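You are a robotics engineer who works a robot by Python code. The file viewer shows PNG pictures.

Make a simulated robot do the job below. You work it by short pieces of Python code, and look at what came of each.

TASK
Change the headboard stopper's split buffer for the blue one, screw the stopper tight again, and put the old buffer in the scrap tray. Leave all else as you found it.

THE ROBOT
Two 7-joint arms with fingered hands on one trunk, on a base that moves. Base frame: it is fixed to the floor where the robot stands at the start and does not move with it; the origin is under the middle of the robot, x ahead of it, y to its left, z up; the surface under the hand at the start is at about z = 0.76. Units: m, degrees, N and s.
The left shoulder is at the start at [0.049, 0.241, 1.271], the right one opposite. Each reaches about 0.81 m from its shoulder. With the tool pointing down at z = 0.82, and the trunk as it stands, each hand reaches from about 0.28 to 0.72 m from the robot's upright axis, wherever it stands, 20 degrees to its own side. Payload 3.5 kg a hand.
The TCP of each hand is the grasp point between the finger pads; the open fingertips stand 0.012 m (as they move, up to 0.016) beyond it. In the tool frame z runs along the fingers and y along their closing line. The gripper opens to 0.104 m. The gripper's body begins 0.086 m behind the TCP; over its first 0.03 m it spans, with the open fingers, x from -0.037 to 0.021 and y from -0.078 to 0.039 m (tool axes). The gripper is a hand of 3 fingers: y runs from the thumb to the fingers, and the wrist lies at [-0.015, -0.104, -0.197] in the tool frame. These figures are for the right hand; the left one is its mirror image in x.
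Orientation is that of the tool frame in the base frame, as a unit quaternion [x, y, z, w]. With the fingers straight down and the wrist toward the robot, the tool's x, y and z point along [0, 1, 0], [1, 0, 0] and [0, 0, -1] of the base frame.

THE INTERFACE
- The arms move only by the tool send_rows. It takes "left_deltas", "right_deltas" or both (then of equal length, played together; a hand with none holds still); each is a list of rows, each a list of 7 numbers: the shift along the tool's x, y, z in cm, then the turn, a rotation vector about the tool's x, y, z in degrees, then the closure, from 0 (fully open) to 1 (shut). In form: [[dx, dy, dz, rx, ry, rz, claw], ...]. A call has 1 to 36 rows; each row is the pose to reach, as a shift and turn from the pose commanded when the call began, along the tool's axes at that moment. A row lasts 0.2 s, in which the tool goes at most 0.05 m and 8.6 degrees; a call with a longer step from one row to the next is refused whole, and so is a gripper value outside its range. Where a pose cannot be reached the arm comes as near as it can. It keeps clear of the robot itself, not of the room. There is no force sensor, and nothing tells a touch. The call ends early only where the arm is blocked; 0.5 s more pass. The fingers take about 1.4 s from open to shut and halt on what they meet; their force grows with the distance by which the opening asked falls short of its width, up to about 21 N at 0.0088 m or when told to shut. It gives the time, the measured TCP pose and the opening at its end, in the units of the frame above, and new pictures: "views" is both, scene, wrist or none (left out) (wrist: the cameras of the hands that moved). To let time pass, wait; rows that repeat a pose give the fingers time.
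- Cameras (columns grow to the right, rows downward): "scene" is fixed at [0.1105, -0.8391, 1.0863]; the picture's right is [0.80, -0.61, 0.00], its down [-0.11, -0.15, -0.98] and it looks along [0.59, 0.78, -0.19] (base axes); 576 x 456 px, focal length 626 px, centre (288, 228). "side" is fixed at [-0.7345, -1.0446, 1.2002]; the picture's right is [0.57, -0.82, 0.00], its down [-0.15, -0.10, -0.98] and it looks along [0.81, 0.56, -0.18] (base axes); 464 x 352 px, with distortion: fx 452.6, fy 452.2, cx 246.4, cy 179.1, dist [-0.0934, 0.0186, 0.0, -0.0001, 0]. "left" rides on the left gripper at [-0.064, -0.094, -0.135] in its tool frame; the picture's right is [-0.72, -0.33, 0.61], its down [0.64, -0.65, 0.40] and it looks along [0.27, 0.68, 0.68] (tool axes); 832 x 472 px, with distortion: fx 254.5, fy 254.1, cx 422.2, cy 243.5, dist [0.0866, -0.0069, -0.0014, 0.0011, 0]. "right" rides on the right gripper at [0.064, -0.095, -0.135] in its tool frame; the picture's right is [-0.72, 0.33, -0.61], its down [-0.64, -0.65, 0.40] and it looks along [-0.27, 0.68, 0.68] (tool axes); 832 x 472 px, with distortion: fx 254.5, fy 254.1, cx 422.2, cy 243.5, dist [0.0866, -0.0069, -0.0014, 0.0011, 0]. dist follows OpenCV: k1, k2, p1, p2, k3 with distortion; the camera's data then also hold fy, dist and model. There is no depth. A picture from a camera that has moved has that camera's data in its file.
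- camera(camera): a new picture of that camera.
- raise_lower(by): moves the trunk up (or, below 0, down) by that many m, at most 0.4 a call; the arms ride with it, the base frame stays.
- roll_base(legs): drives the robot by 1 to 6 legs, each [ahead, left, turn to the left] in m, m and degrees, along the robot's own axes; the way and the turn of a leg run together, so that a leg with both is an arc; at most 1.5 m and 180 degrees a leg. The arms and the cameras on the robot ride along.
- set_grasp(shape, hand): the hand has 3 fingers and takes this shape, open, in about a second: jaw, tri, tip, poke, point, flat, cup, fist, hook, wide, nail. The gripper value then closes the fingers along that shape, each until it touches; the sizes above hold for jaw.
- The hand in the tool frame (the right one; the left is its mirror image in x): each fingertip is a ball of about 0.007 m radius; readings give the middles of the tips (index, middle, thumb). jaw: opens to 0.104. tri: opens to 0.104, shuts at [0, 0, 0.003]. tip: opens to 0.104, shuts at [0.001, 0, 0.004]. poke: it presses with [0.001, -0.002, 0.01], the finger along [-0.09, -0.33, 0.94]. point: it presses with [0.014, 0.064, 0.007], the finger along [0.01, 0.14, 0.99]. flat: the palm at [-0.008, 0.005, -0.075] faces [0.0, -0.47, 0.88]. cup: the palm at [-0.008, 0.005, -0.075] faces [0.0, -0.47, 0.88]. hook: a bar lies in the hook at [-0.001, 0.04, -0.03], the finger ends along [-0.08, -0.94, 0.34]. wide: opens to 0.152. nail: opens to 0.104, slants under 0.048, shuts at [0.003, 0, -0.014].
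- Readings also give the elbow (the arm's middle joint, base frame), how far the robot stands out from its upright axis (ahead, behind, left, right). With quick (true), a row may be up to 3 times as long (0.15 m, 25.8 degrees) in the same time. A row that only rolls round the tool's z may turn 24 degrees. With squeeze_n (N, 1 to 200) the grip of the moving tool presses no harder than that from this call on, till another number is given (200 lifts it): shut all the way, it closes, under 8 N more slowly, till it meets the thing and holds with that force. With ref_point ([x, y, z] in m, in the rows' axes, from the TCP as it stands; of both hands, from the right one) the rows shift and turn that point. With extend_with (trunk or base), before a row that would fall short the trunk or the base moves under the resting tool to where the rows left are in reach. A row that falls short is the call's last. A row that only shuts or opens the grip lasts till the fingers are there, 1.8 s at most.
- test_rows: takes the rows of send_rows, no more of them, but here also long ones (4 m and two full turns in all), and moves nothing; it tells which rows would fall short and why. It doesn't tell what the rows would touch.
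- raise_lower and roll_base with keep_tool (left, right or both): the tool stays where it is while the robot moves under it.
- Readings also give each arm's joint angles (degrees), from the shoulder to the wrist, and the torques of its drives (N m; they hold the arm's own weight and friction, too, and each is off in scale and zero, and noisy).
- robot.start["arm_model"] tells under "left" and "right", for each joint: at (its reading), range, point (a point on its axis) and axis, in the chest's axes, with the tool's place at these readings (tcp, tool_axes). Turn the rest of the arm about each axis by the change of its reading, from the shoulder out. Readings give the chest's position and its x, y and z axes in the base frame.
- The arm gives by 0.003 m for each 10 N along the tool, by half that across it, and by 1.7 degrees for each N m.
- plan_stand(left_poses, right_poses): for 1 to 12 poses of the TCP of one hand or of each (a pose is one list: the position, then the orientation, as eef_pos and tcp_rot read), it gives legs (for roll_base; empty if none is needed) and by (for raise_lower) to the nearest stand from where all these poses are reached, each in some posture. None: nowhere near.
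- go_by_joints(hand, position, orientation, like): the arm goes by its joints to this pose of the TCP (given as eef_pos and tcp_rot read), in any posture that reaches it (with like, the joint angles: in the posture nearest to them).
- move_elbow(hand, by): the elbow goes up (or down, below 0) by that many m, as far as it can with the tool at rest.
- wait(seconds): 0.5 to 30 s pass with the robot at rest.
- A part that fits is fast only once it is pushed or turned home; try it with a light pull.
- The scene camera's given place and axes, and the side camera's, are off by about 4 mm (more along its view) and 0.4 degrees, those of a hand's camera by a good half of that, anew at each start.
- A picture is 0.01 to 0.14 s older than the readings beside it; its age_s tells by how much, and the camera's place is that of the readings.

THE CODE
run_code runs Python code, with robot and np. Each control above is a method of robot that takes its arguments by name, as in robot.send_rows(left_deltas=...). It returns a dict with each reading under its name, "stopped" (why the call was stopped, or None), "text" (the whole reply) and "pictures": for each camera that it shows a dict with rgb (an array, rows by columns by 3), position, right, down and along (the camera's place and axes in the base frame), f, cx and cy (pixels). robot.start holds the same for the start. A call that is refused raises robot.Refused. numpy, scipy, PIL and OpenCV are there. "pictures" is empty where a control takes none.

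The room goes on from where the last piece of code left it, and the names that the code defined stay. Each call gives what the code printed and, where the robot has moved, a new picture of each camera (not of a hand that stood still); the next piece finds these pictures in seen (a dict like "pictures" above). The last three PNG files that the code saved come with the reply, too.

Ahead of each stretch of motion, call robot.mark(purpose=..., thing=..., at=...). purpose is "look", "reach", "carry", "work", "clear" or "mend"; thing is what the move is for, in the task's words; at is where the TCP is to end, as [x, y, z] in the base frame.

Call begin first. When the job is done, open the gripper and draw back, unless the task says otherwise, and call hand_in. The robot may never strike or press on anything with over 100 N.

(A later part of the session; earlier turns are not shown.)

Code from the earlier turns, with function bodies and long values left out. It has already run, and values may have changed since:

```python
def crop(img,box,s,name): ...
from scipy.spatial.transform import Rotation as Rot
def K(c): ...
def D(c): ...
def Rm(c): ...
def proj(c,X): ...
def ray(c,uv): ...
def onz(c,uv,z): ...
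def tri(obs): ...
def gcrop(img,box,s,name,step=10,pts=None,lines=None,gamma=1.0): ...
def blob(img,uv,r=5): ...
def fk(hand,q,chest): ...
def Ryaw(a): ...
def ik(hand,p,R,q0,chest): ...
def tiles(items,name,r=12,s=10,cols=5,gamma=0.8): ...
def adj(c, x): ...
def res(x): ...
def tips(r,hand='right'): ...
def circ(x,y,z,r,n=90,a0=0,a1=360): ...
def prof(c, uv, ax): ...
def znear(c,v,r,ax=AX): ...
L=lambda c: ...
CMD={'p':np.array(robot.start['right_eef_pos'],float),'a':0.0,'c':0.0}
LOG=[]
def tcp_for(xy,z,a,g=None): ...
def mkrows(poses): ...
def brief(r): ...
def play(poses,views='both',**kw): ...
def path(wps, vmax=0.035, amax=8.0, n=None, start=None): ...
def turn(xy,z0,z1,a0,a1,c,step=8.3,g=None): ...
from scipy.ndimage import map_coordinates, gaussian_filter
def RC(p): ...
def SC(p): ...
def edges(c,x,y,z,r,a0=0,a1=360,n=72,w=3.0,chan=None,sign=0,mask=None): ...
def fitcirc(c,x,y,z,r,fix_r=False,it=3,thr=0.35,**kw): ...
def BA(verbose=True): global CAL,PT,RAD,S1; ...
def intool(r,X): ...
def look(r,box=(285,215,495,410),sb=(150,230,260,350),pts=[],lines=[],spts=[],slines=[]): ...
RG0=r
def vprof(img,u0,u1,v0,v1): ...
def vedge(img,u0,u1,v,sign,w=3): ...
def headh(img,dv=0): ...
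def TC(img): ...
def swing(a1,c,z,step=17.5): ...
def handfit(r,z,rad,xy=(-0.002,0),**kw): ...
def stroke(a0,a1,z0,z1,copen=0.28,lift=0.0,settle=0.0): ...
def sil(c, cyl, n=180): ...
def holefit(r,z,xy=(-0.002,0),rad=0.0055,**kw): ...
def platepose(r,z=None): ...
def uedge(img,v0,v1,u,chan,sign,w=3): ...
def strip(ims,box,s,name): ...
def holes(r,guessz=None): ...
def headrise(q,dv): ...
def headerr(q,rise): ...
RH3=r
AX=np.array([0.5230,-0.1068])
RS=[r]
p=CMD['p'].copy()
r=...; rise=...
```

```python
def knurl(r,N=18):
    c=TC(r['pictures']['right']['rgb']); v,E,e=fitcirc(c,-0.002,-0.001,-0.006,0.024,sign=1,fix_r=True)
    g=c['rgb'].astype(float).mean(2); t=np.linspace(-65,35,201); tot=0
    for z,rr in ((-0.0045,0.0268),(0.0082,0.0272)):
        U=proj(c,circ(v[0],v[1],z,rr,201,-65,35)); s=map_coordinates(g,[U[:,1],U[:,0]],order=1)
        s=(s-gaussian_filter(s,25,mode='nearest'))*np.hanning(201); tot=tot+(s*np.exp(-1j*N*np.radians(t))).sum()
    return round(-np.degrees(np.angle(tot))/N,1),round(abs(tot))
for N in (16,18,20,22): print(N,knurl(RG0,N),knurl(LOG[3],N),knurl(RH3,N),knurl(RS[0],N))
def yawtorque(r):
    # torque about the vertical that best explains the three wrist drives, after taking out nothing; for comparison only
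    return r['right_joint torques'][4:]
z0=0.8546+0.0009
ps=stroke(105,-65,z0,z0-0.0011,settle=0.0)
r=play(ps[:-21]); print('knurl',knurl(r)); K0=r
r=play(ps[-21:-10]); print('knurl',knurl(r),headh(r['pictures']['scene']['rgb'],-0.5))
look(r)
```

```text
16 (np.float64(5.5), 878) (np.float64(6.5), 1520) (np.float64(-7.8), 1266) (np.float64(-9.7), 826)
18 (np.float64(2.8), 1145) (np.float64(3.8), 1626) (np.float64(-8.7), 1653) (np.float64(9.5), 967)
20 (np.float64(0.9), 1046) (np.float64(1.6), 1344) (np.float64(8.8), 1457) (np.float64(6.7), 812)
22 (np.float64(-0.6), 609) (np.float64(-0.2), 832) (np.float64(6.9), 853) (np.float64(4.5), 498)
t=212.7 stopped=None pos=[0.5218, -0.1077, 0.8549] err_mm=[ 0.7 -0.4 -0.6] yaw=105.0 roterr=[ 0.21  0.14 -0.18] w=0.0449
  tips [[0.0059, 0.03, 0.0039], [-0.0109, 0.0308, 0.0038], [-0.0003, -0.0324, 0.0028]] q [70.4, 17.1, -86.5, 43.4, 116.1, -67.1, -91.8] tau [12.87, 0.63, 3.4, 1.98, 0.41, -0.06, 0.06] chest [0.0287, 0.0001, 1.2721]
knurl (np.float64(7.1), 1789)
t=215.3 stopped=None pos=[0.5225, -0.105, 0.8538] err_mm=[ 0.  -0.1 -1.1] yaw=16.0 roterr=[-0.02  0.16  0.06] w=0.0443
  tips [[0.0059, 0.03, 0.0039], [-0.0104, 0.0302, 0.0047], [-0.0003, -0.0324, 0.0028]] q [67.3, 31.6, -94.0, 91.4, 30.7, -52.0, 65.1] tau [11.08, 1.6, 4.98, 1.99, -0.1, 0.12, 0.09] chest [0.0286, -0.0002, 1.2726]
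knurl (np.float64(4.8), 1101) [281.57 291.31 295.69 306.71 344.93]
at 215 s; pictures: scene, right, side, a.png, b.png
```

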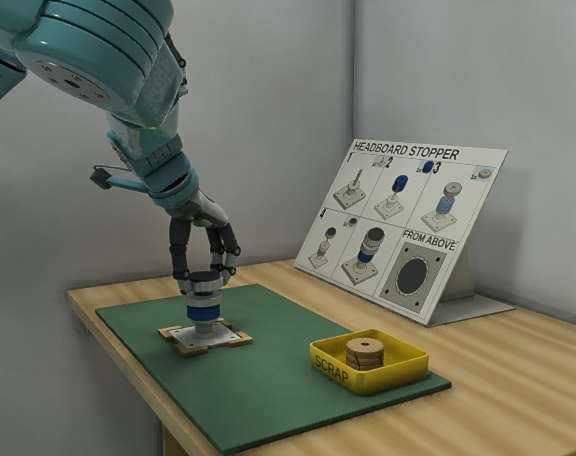

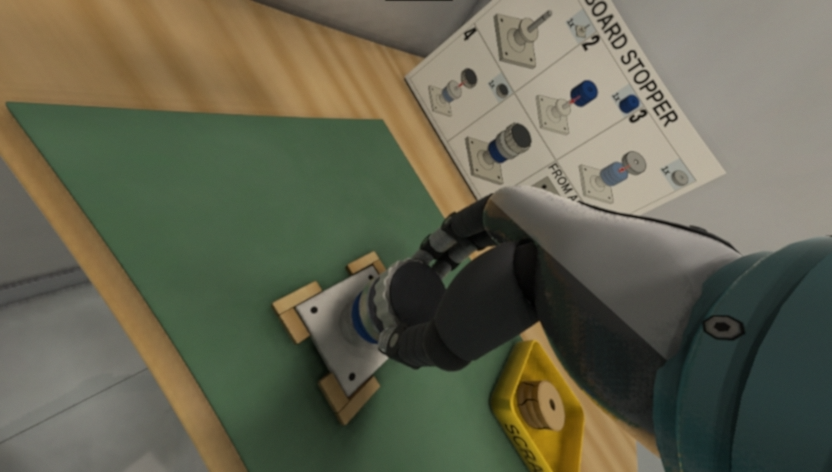

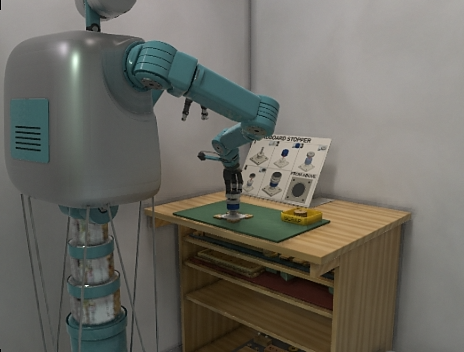

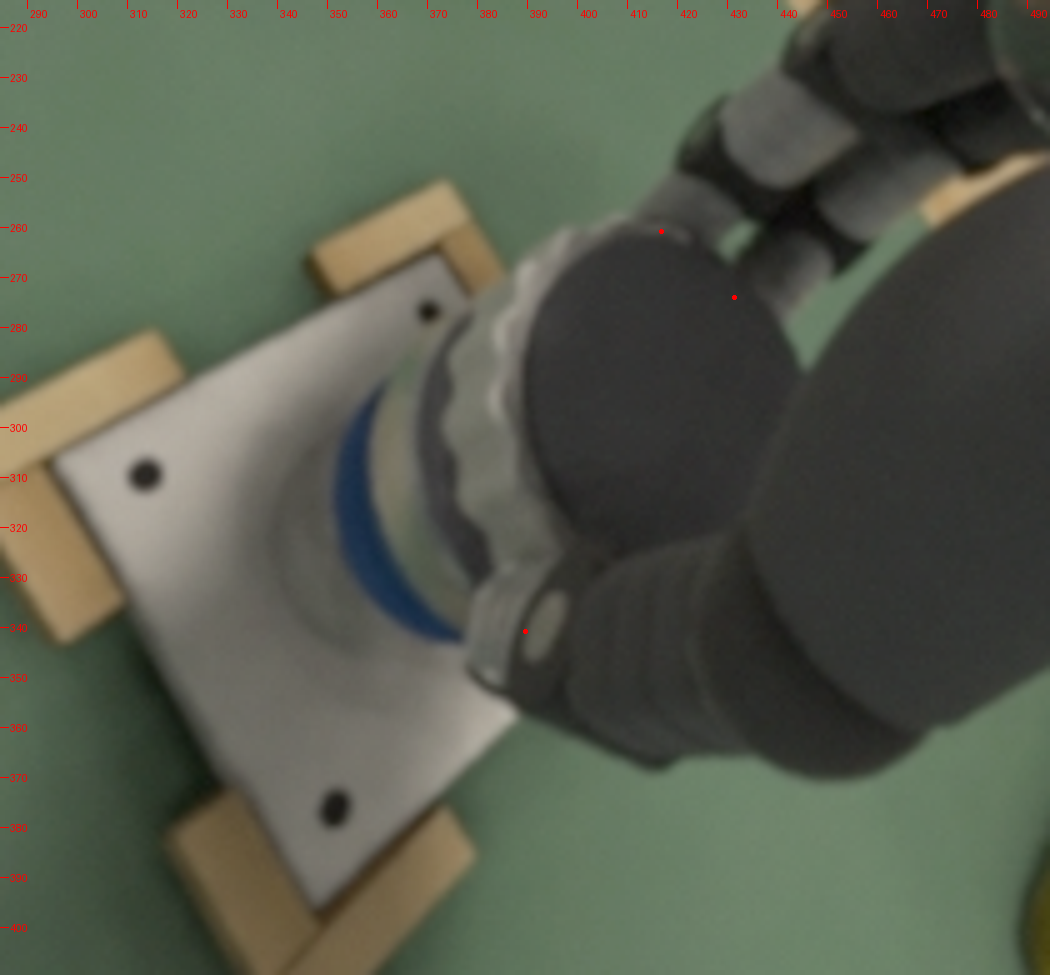

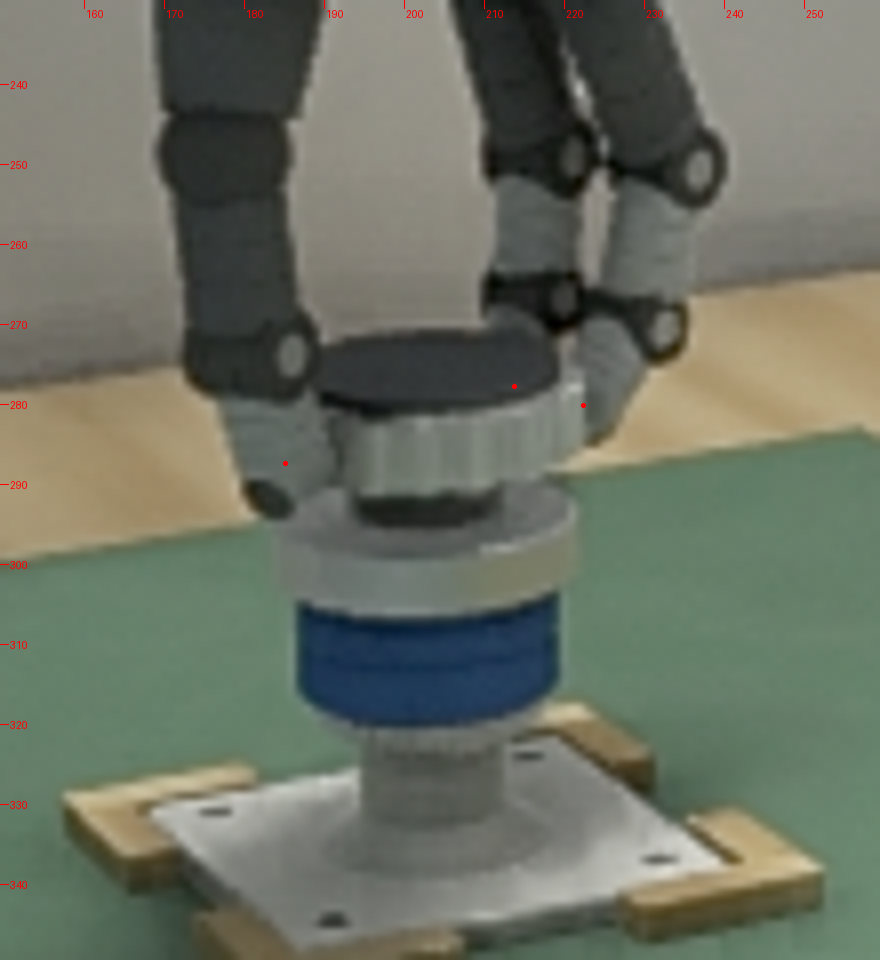

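```python
r=play(ps[-10:]); RS.append(r); print('knurl',knurl(r),headh(r['pictures']['scene']['rgb'],-0.3))
look(r)
```

```text
t=217.6 stopped=None pos=[0.524, -0.1067, 0.8522] err_mm=[-0.8 -0.7 -2.2] yaw=-65.0 roterr=[ 0.    0.   -0.18] w=0.0441
  tips [[0.0059, 0.03, 0.0039], [-0.0104, 0.0302, 0.0047], [-0.0003, -0.0324, 0.0028]] q [59.3, 4.5, -76.7, 63.8, 23.0, -102.8, 121.0] tau [9.88, -1.3, 3.06, 3.1, -0.07, -0.14, 0.06] chest [0.0292, 0.0009, 1.2738]
knurl (np.float64(5.3), 1048) [281.77 291.6  295.94 306.73 345.06]
at 218 s; pictures: scene, right, side, a.png, b.png
```

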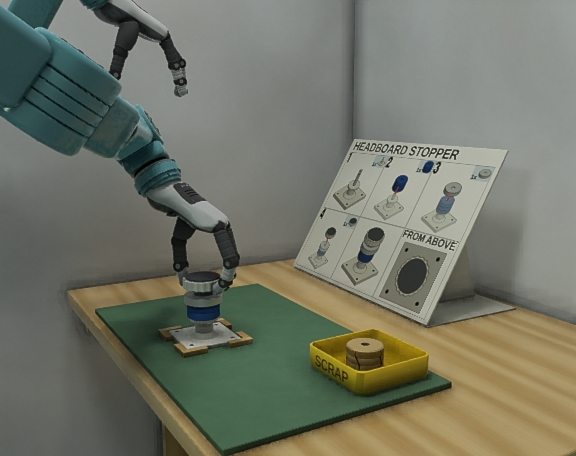

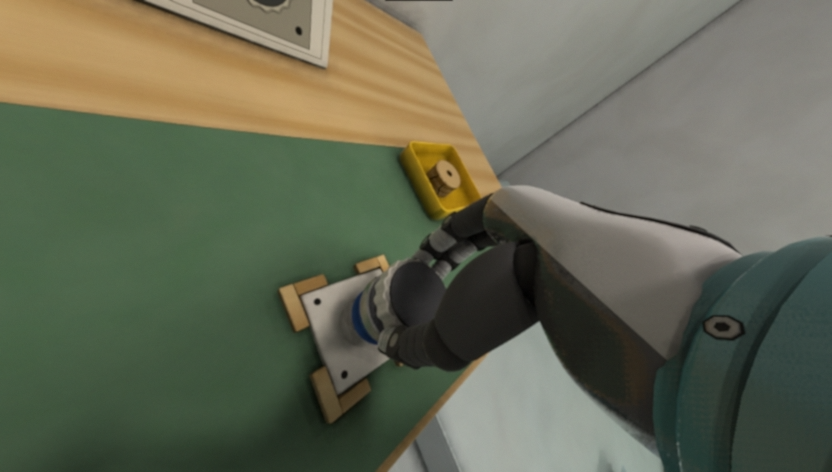

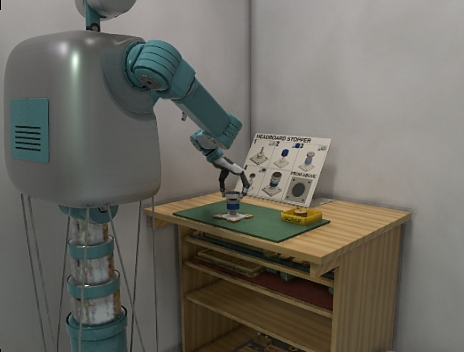

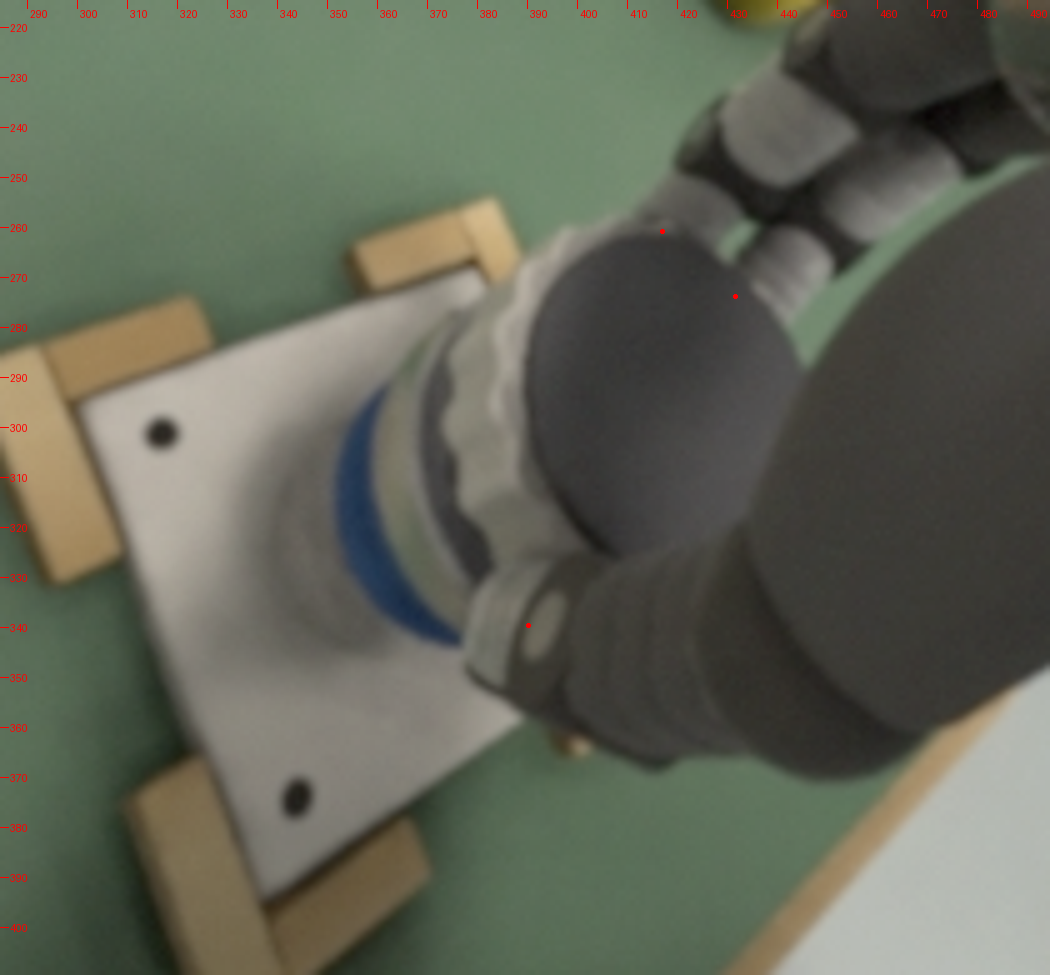

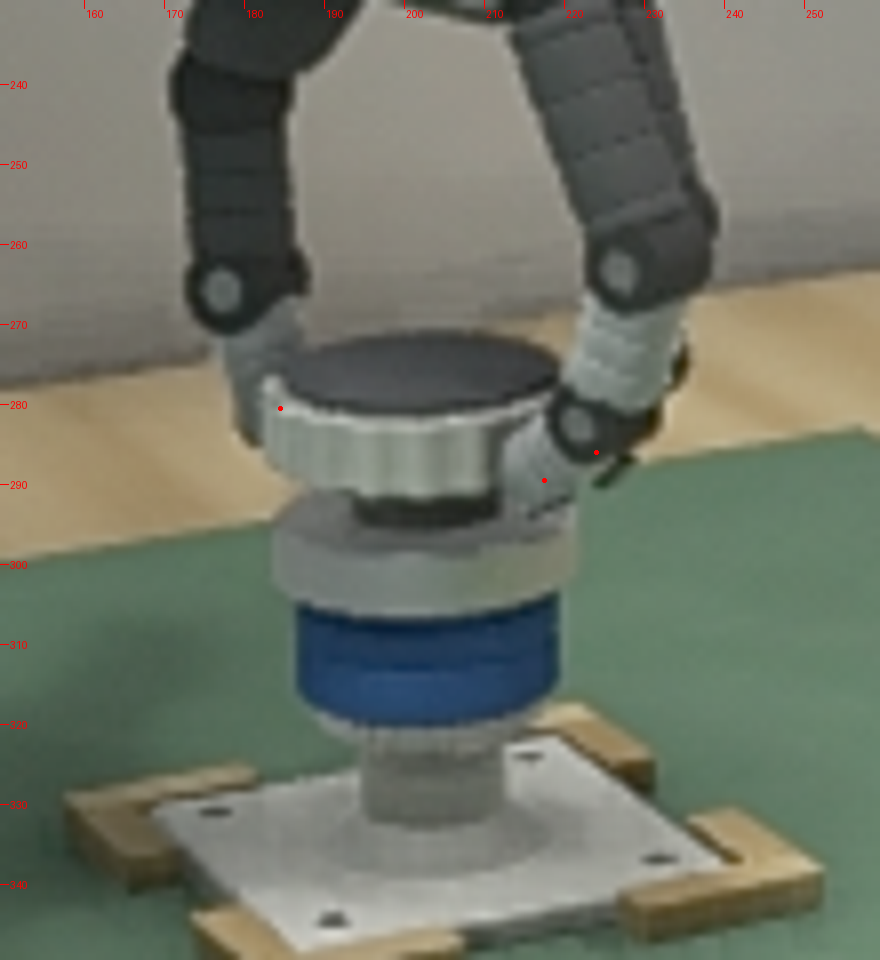

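```python
z0=0.8548
ps=stroke(92,92-16,z0,z0,settle=0.0) if False else None
p=CMD['p'].copy(); A0=92
n=9
ps=[(p,-65,0.28)]+[(p,-65+(A0+65)*k/n,0.28) for k in range(1,n+1)]
p0=tcp_for(AX,z0,A0); ps+=[(p0,A0,0.36),(p0,A0,1.0)]
r=play(ps); k0=knurl(r)[0]; print('knurl',k0); FIN=[r]
a=A0; steps=[32]+[12]*8
for st_ in steps:
    z=CMD['p'][2]
    r=play(turn(AX,z,max(z-0.0004,0.8538),a,a-st_,1.0)); a-=st_; FIN.append(r)
    k=knurl(r)[0]; dk=(k-k0+10)%20-10; k0=k
    ye=np.degrees(Rot.from_matrix(Rot.from_quat(r['right_tcp_rot']).as_matrix()@Ryaw(a).T).as_rotvec())[2]
    print('== turned',A0-a,'knurl',k,'dk',round(dk,1),'tau7',r['right_joint torques'][6],'yaw err',round(ye,2),headh(r['pictures']['scene']['rgb'],0))
    if abs(dk)>3 or abs(r['right_joint torques'][6]-0.05)>0.2 or ye>0.55: break
look(r)
```

```text
t=222.6 stopped=None pos=[0.5207, -0.1058, 0.8535] err_mm=[-0.3  1.1 -1.3] yaw=92.0 roterr=[-0.12  0.11  0.06] w=0.0491
  tips [[0.0059, 0.03, 0.0039], [-0.0116, 0.0313, 0.0041], [0.0001, -0.0339, 0.0028]] q [69.1, 23.7, -86.8, 56.4, 111.8, -55.7, -74.9] tau [12.12, 1.89, 3.97, 1.3, 0.33, 0.0, -0.02] chest [0.029, 0.0003, 1.2724]
knurl 3.7
t=223.8 stopped=None pos=[0.5201, -0.1058, 0.8539] err_mm=[-1.2  0.  -0.5] yaw=60.0 roterr=[0.03 0.11 0.09] w=0.044
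  tips [[0.0061, 0.0288, 0.0043], [-0.0107, 0.0304, 0.0044], [-0.0011, -0.0324, 0.0022]] q [73.5, 32.5, -99.7, 77.8, 88.3, -30.2, -18.9] tau [12.3, 2.84, 4.56, 1.01, 0.0, 0.37, 0.01] chest [0.0289, 0.0002, 1.2727]
== turned 32 knurl 4.2 dk 0.5 tau7 0.01 yaw err 0.09 [281.29 291.81 296.21 306.7  344.98]
t=224.6 stopped=None pos=[0.5215, -0.1053, 0.8541] err_mm=[-0.   0.2  0.1] yaw=48.0 roterr=[ 0.21 -0.08  0.27] w=0.044
  tips [[0.0061, 0.0288, 0.0043], [-0.0107, 0.0304, 0.0044], [0.0014, -0.032, 0.0033]] q [74.0, 33.5, -101.5, 83.3, 66.0, -29.0, 12.7] tau [11.09, 3.2, 4.81, 0.71, -0.18, 0.02, -0.08] chest [0.0288, 0.0003, 1.2727]
== turned 44 knurl 4.1 dk -0.1 tau7 -0.08 yaw err 0.27 [281.38 291.81 295.93 306.68 345.02]
t=225.3 stopped=None pos=[0.5215, -0.1051, 0.8528] err_mm=[-0.3  0.1 -1. ] yaw=36.0 roterr=[ 0.05  0.1  -0.1 ] w=0.0442
  tips [[0.0061, 0.0288, 0.0043], [-0.0114, 0.0296, 0.0036], [-0.0001, -0.0322, 0.0029]] q [69.5, 33.9, -95.9, 87.6, 46.4, -37.3, 36.8] tau [10.81, 2.56, 4.99, 2.04, -0.19, 0.15, 0.04] chest [0.0289, 0.0002, 1.2727]
== turned 56 knurl 3.2 dk -0.9 tau7 0.04 yaw err -0.1 [282.07 291.93 296.29 306.86 345.01]
t=226.1 stopped=None pos=[0.5237, -0.1053, 0.8549] err_mm=[ 1.5 -0.3  1.1] yaw=24.0 roterr=[ 0.25 -0.03 -0.17] w=0.0439
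  tips [[0.0061, 0.0288, 0.0043], [-0.0111, 0.0299, 0.0041], [-0.0009, -0.0321, 0.0025]] q [66.5, 32.9, -92.5, 90.1, 35.2, -46.1, 53.7] tau [10.8, 2.35, 4.94, 1.9, -0.34, -0.1, -0.03] chest [0.0284, 0.0005, 1.272]
== turned 68 knurl 2.9 dk -0.3 tau7 -0.03 yaw err -0.17 [281.88 291.81 295.98 306.65 344.89]
t=227.0 stopped=None pos=[0.5235, -0.1056, 0.8544] err_mm=[ 0.9 -0.8  0.6] yaw=12.0 roterr=[0.   0.   0.09] w=0.0439
  tips [[0.0061, 0.0288, 0.0043], [-0.0111, 0.0299, 0.0041], [0.0005, -0.0331, 0.0032]] q [63.4, 30.8, -89.0, 91.5, 27.7, -56.5, 66.3] tau [9.91, 1.92, 4.35, 2.03, -0.22, -0.12, 0.04] chest [0.0286, 0.0003, 1.272]
== turned 80 knurl 3.8 dk 0.9 tau7 0.04 yaw err 0.09 [282.15 292.13 296.36 306.89 345.34]
t=227.9 stopped=None pos=[0.5229, -0.1046, 0.8536] err_mm=[-0.1  0.2 -0.2] yaw=0.0 roterr=[ 0.08 -0.08  0.  ] w=0.0436
  tips [[0.0061, 0.0288, 0.0043], [-0.011, 0.0288, 0.0035], [0.0005, -0.0331, 0.0032]] q [61.1, 27.8, -86.3, 91.1, 23.2, -66.3, 76.7] tau [9.94, 0.67, 4.72, 3.03, -0.21, 0.04, 0.09] chest [0.0287, 0.0003, 1.272]
== turned 92 knurl 2.8 dk -1.0 tau7 0.09 yaw err 0.0 [282.09 291.87 296.4  306.9  345.55]
t=228.6 stopped=None pos=[0.5233, -0.1046, 0.8534] err_mm=[-0.1  0.2 -0.4] yaw=-12.0 roterr=[ 0.16 -0.02 -0.02] w=0.0436
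  tips [[0.0061, 0.0288, 0.0043], [-0.0109, 0.0302, 0.0038], [-0.0011, -0.0332, 0.0028]] q [60.2, 24.2, -85.2, 89.3, 21.0, -75.2, 86.8] tau [9.11, -0.26, 3.96, 3.48, 0.14, 0.16, 0.12] chest [0.0287, 0.0002, 1.272]
== turned 104 knurl 1.7 dk -1.1 tau7 0.12 yaw err -0.02 [282.16 291.94 296.38 306.92 345.5 ]
t=229.4 stopped=None pos=[0.5241, -0.1062, 0.853] err_mm=[ 0.3 -1.2 -0.8] yaw=-24.0 roterr=[ 0.06 -0.1   0.08] w=0.0436
  tips [[0.0061, 0.0288, 0.0043], [-0.0109, 0.0302, 0.0038], [-0.0011, -0.0332, 0.0028]] q [58.8, 20.0, -82.6, 85.8, 19.7, -83.8, 94.5] tau [10.47, -0.36, 3.94, 3.16, -0.08, -0.15, 0.02] chest [0.0286, 0.0001, 1.272]
== turned 116 knurl 2.1 dk 0.4 tau7 0.02 yaw err 0.08 [282.19 291.92 296.41 306.92 345.43]
t=230.4 stopped=None pos=[0.5248, -0.106, 0.8537] err_mm=[ 0.6 -0.8 -0.1] yaw=-36.0 roterr=[ 0.05 -0.1   0.26] w=0.0439
  tips [[0.0061, 0.0288, 0.0043], [-0.0109, 0.0302, 0.0038], [-0.0011, -0.0332, 0.0028]] q [58.6, 15.6, -81.1, 81.0, 19.9, -90.8, 102.5] tau [10.65, -1.21, 3.79, 4.36, -0.3, 0.06, 0.24] chest [0.0286, 0.0, 1.2717]
== turned 128 knurl 1.2 dk -0.9 tau7 0.24 yaw err 0.26 [282.07 291.89 296.35 306.85 345.04]
at 230 s; pictures: scene, right, side, a.png, b.png
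```

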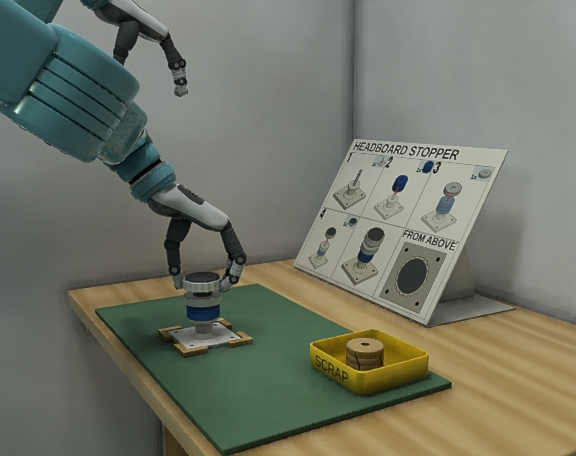

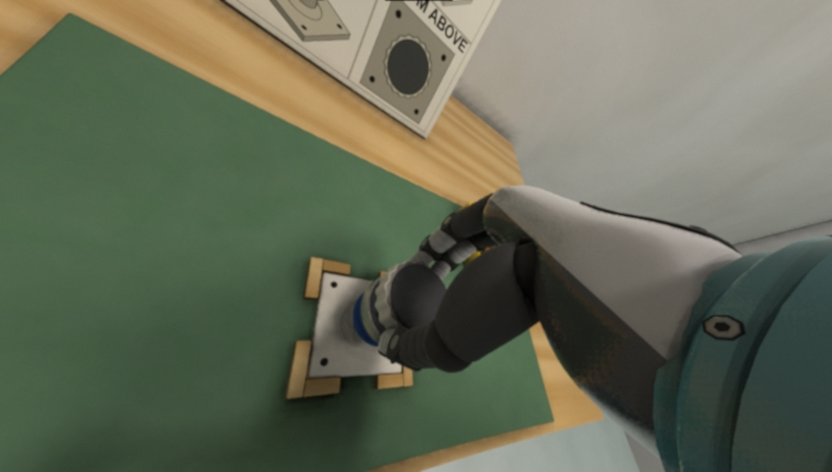

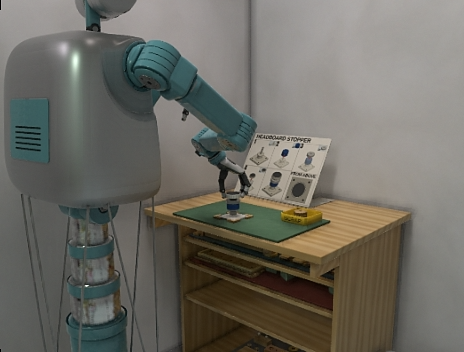

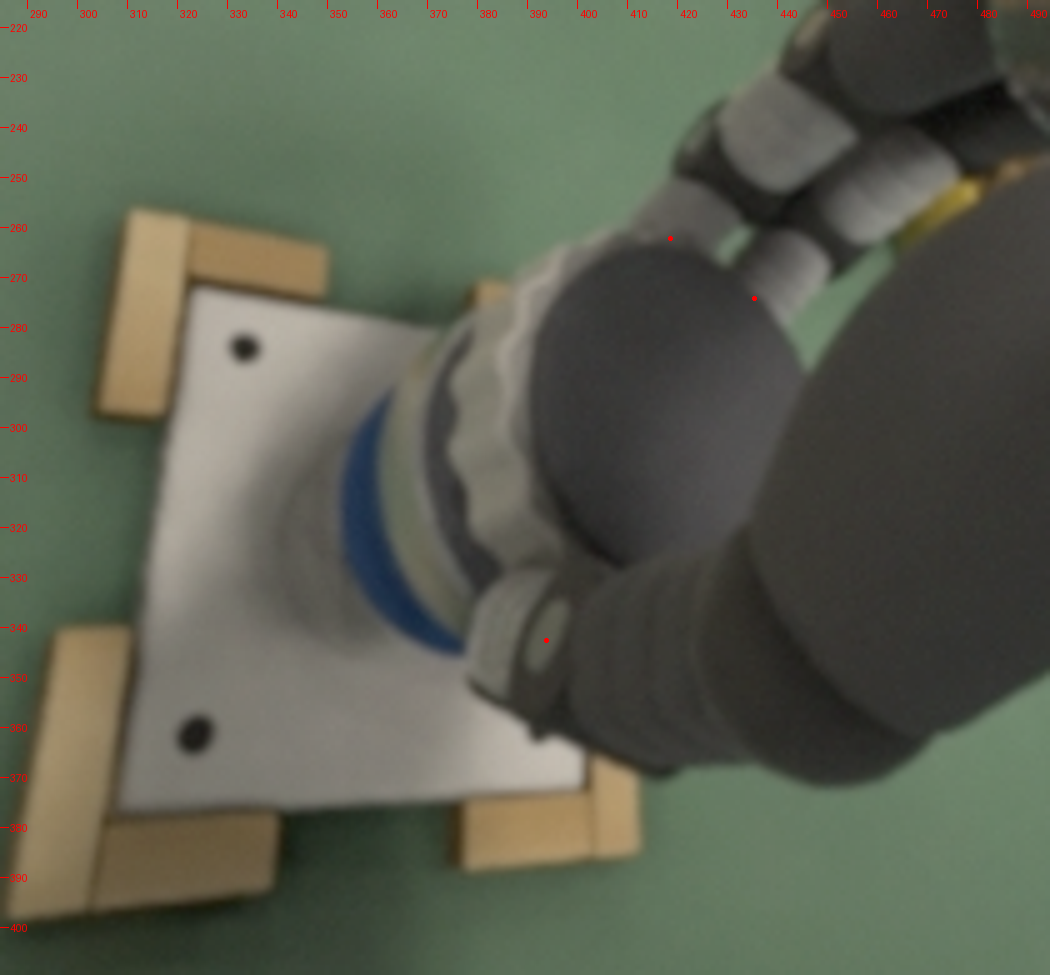

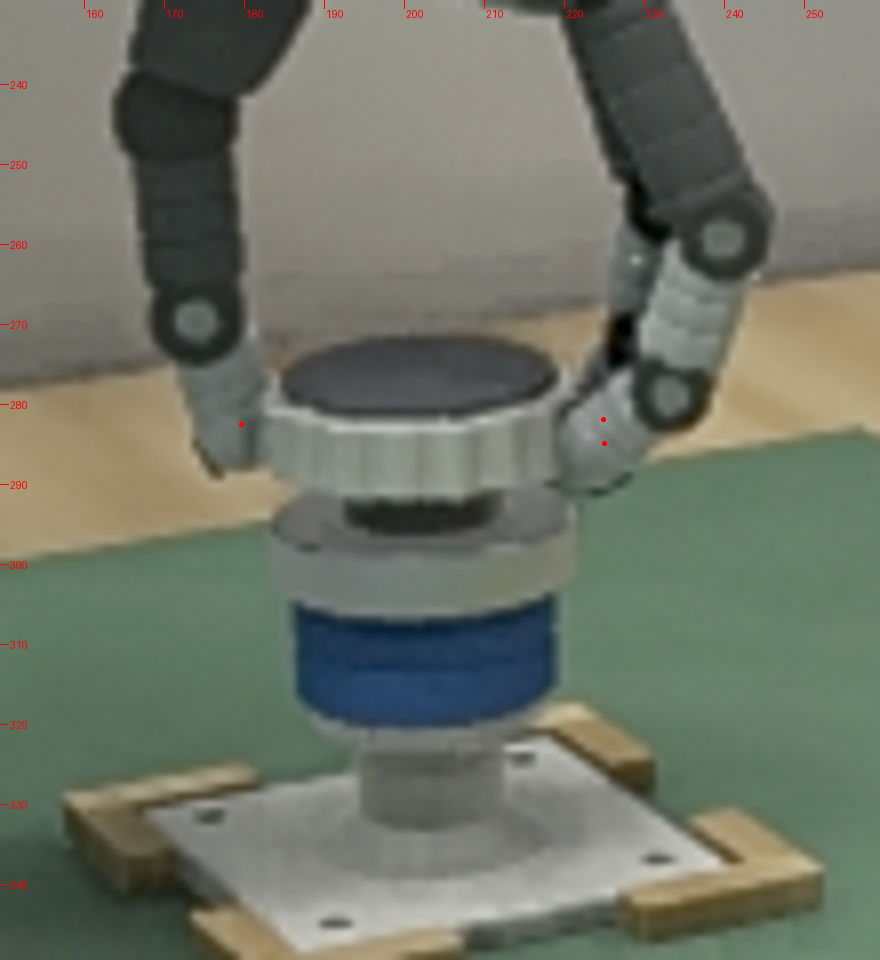

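```python
for st_ in [7]*5:
    z=CMD['p'][2]
    r=play(turn(AX,z,z,a,a-st_,1.0)); a-=st_; FIN.append(r)
    k=knurl(r)[0]; dk=(k-k0+10)%20-10; k0=k
    ye=np.degrees(Rot.from_matrix(Rot.from_quat(r['right_tcp_rot']).as_matrix()@Ryaw(a).T).as_rotvec())[2]
    print('== turned',A0-a,'knurl',k,'dk',round(dk,1),'tau7',r['right_joint torques'][6],'yaw err',round(ye,2),headh(r['pictures']['scene']['rgb'],0))
    if abs(dk)>3.5 or abs(r['right_joint torques'][6]-0.05)>0.55 or ye>1.3: break
look(r)
```

```text
t=231.0 stopped=None pos=[0.525, -0.1062, 0.8537] err_mm=[ 0.6 -0.9 -0.1] yaw=-43.0 roterr=[0.   0.   0.29] w=0.0439
  tips [[0.0061, 0.0288, 0.0043], [-0.0109, 0.0302, 0.0038], [-0.0011, -0.0332, 0.0028]] q [58.1, 13.0, -79.4, 77.8, 19.5, -94.5, 106.6] tau [10.61, -1.31, 4.16, 3.76, -0.3, -0.07, 0.28] chest [0.0288, 0.0003, 1.2716]
== turned 135 knurl 0.6 dk -0.6 tau7 0.28 yaw err 0.29 [282.05 291.79 296.32 306.72 345.08]
t=231.5 stopped=None pos=[0.5257, -0.1048, 0.8542] err_mm=[1.2 0.7 0.4] yaw=-50.0 roterr=[-0.07 -0.15  0.24] w=0.0439
  tips [[0.0061, 0.0288, 0.0043], [-0.0109, 0.0302, 0.0038], [-0.0011, -0.0332, 0.0028]] q [57.6, 10.3, -77.6, 74.1, 19.2, -98.0, 110.6] tau [9.98, -2.24, 3.92, 4.19, 0.0, -0.08, 0.26] chest [0.0289, 0.0003, 1.2717]
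== turned 142 knurl 1.0 dk 0.4 tau7 0.26 yaw err 0.24 [282.1  291.92 296.3  306.73 345.09]
t=232.0 stopped=None pos=[0.5258, -0.105, 0.8543] err_mm=[1.1 0.7 0.5] yaw=-57.0 roterr=[-0.08 -0.14  0.35] w=0.0439
  tips [[0.0065, 0.0294, 0.0043], [-0.0109, 0.0302, 0.0038], [-0.0011, -0.0332, 0.0028]] q [57.4, 7.5, -75.7, 69.8, 19.0, -100.9, 114.4] tau [10.37, -2.37, 3.52, 3.92, -0.03, -0.25, 0.32] chest [0.0289, 0.0002, 1.2716]
== turned 149 knurl 1.1 dk 0.1 tau7 0.32 yaw err 0.35 [282.09 291.85 296.23 306.73 345.09]
t=232.7 stopped=None pos=[0.5259, -0.105, 0.8544] err_mm=[1.1 0.9 0.6] yaw=-64.0 roterr=[-0.2  -0.16  0.6 ] w=0.0439
  tips [[0.0065, 0.0294, 0.0043], [-0.0109, 0.0302, 0.0038], [-0.0011, -0.0332, 0.0028]] q [57.3, 4.6, -73.7, 65.2, 18.8, -103.2, 118.1] tau [10.34, -2.69, 2.95, 3.63, 0.15, -0.29, 0.27] chest [0.0289, -0.0003, 1.2732]
== turned 156 knurl 0.3 dk -0.8 tau7 0.27 yaw err 0.6 [282.02 291.8  298.5  306.67 345.05]
t=233.4 stopped=None pos=[0.525, -0.1069, 0.8545] err_mm=[ 0.1 -0.8  0.7] yaw=-71.0 roterr=[-0.09 -0.13  0.81] w=0.0433
  tips [[0.006, 0.0288, 0.0037], [-0.0109, 0.0302, 0.0038], [-0.0011, -0.0332, 0.0028]] q [57.6, 1.7, -71.6, 59.8, 18.9, -104.9, 121.6] tau [10.35, -2.96, 2.94, 4.26, 0.06, -0.45, 0.45] chest [0.0288, -0.0003, 1.2732]
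== turned 163 knurl -1.0 dk -1.3 tau7 0.45 yaw err 0.81 [282.04 291.86 298.51 306.69 345.04]
at 233 s; pictures: scene, right, side, a.png, b.png
```

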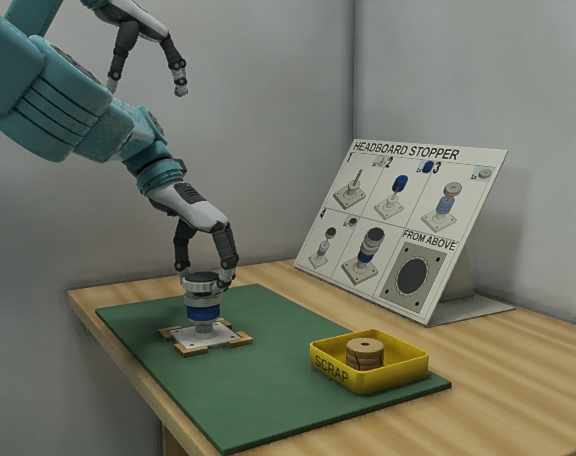

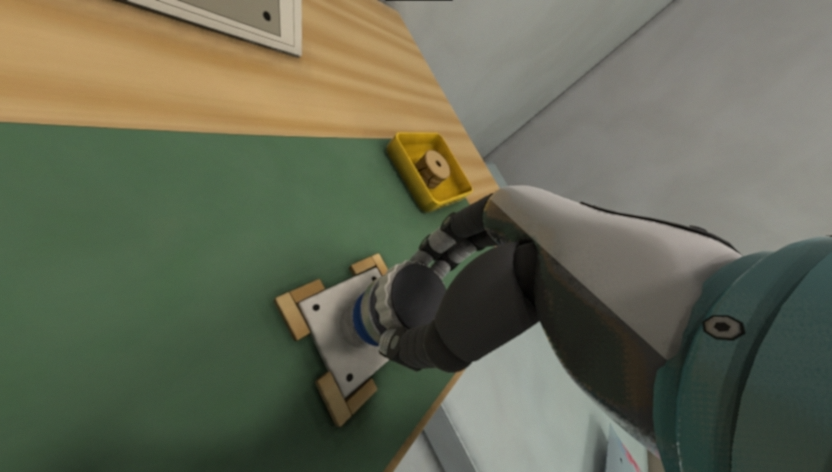

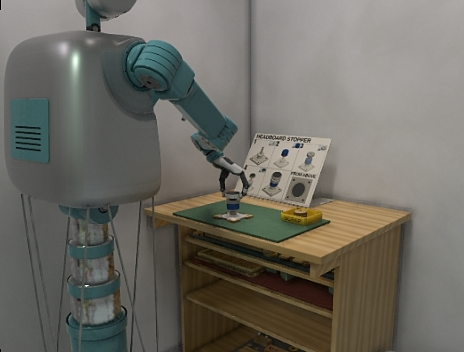

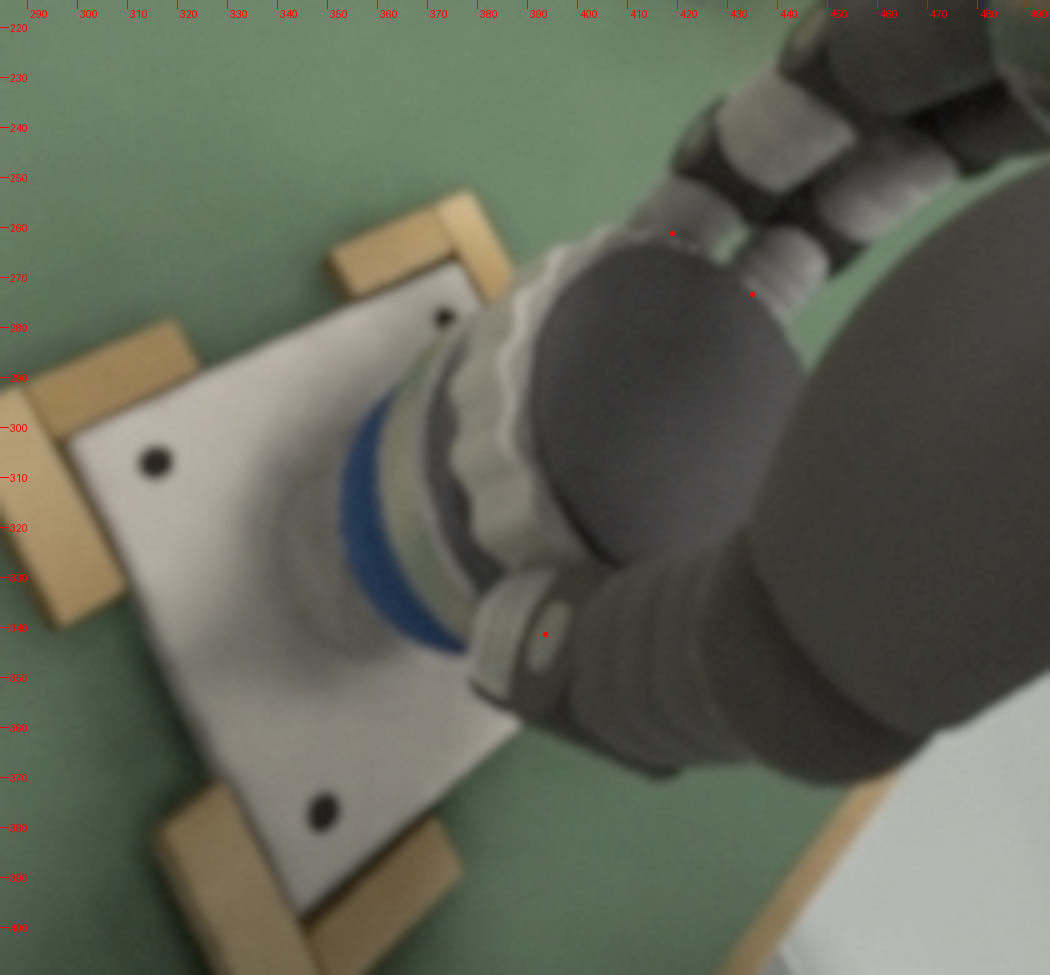

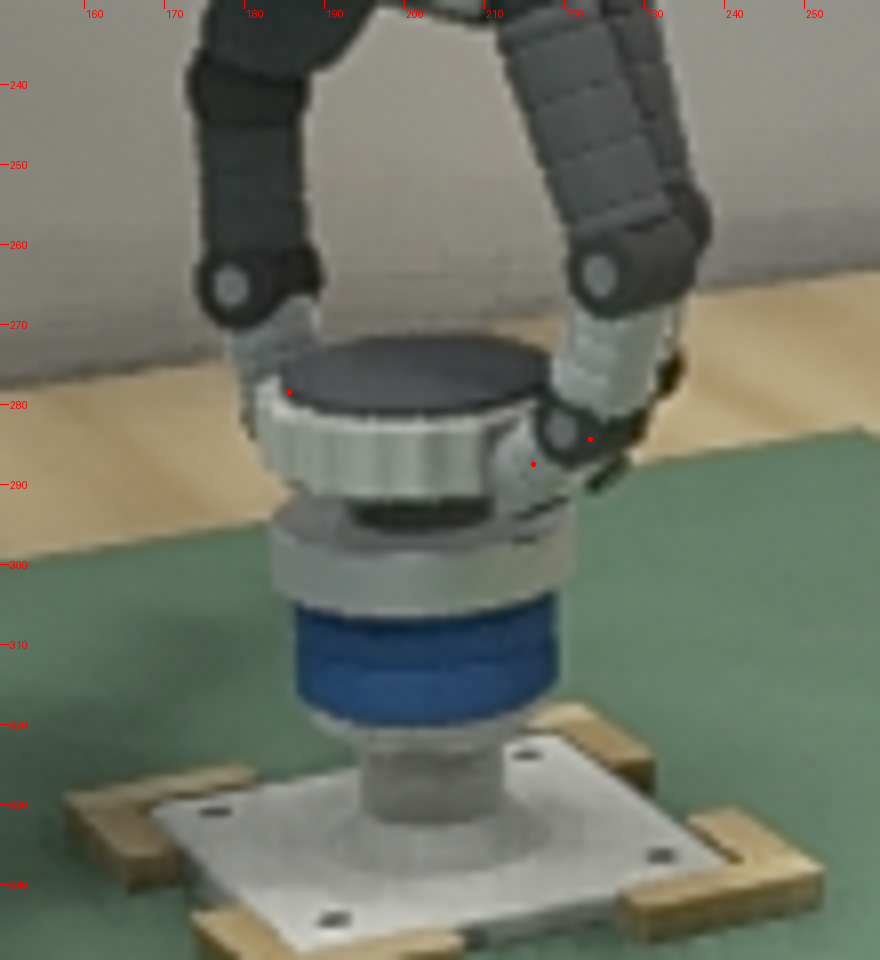

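```python
z=CMD['p'][2]
print(robot.test_rows(right_deltas=mkrows(turn(AX,z,z,a,a-18,1.0,step=6)))['text'])
for st_ in [6]*3:
    t=turn(AX,z,z,a,a-st_,1.0)
    if 'every row' not in robot.test_rows(right_deltas=mkrows(t))['text']: print('range end'); break
    r=play(t); a-=st_; FIN.append(r)
    k=knurl(r)[0]; dk=(k-k0+10)%20-10; k0=k
    ye=np.degrees(Rot.from_matrix(Rot.from_quat(r['right_tcp_rot']).as_matrix()@Ryaw(a).T).as_rotvec())[2]
    print('== turned',A0-a,'knurl',k,'dk',round(dk,1),'tau7',r['right_joint torques'][6],'yaw err',round(ye,2),headh(r['pictures']['scene']['rgb'],0))
    if abs(dk)>3.2 or abs(r['right_joint torques'][6]-0.05)>0.7 or ye>1.7: break
look(r)
```

```text
every row is in reach
right fingertips at the last pose, as now bent (base frame): [[0.531, -0.135, 0.849], [0.514, -0.137, 0.849], [0.523, -0.073, 0.85]]
t=234.2 stopped=None pos=[0.5247, -0.1069, 0.8546] err_mm=[-0.2 -0.5  0.8] yaw=-77.0 roterr=[-0.1  -0.13  1.01] w=0.0437
  tips [[0.0068, 0.0292, 0.0041], [-0.0109, 0.0306, 0.004], [-0.0011, -0.0332, 0.0028]] q [58.8, -0.6, -71.6, 54.8, 21.1, -105.7, 125.7] tau [10.69, -3.72, 2.94, 4.01, 0.48, -0.3, 0.39] chest [0.0287, -0.0003, 1.2736]
== turned 169 knurl -1.3 dk -0.3 tau7 0.39 yaw err 1.01 [281.99 291.86 298.69 306.68 345.03]
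t=234.9 stopped=None pos=[0.5248, -0.1071, 0.8546] err_mm=[-0.2 -0.5  0.8] yaw=-83.0 roterr=[-0.22 -0.13  0.8 ] w=0.0437
  tips [[0.0068, 0.0292, 0.0041], [-0.0109, 0.0306, 0.004], [-0.0011, -0.0332, 0.0028]] q [60.9, -2.8, -73.0, 49.3, 25.0, -106.0, 130.5] tau [10.75, -3.73, 2.83, 3.55, 0.43, -0.34, 0.47] chest [0.029, -0.0004, 1.2728]
== turned 175 knurl -2.3 dk -1.0 tau7 0.47 yaw err 0.8 [282.   291.79 298.5  306.67 345.06]
t=235.5 stopped=None pos=[0.5248, -0.1073, 0.8545] err_mm=[-0.2 -0.5  0.7] yaw=-89.0 roterr=[-0.34 -0.12  1.18] w=0.0437
  tips [[0.0068, 0.0292, 0.0041], [-0.0109, 0.0306, 0.004], [-0.0011, -0.0332, 0.0028]] q [62.5, -5.5, -73.6, 42.9, 28.0, -105.5, 133.9] tau [11.02, -3.62, 2.88, 3.45, 0.53, -0.32, 0.69] chest [0.0288, -0.0001, 1.2731]
== turned 181 knurl -2.5 dk -0.2 tau7 0.69 yaw err 1.18 [282.01 291.8  298.55 306.67 345.  ]
at 236 s; pictures: scene, right, side, a.png, b.png
```

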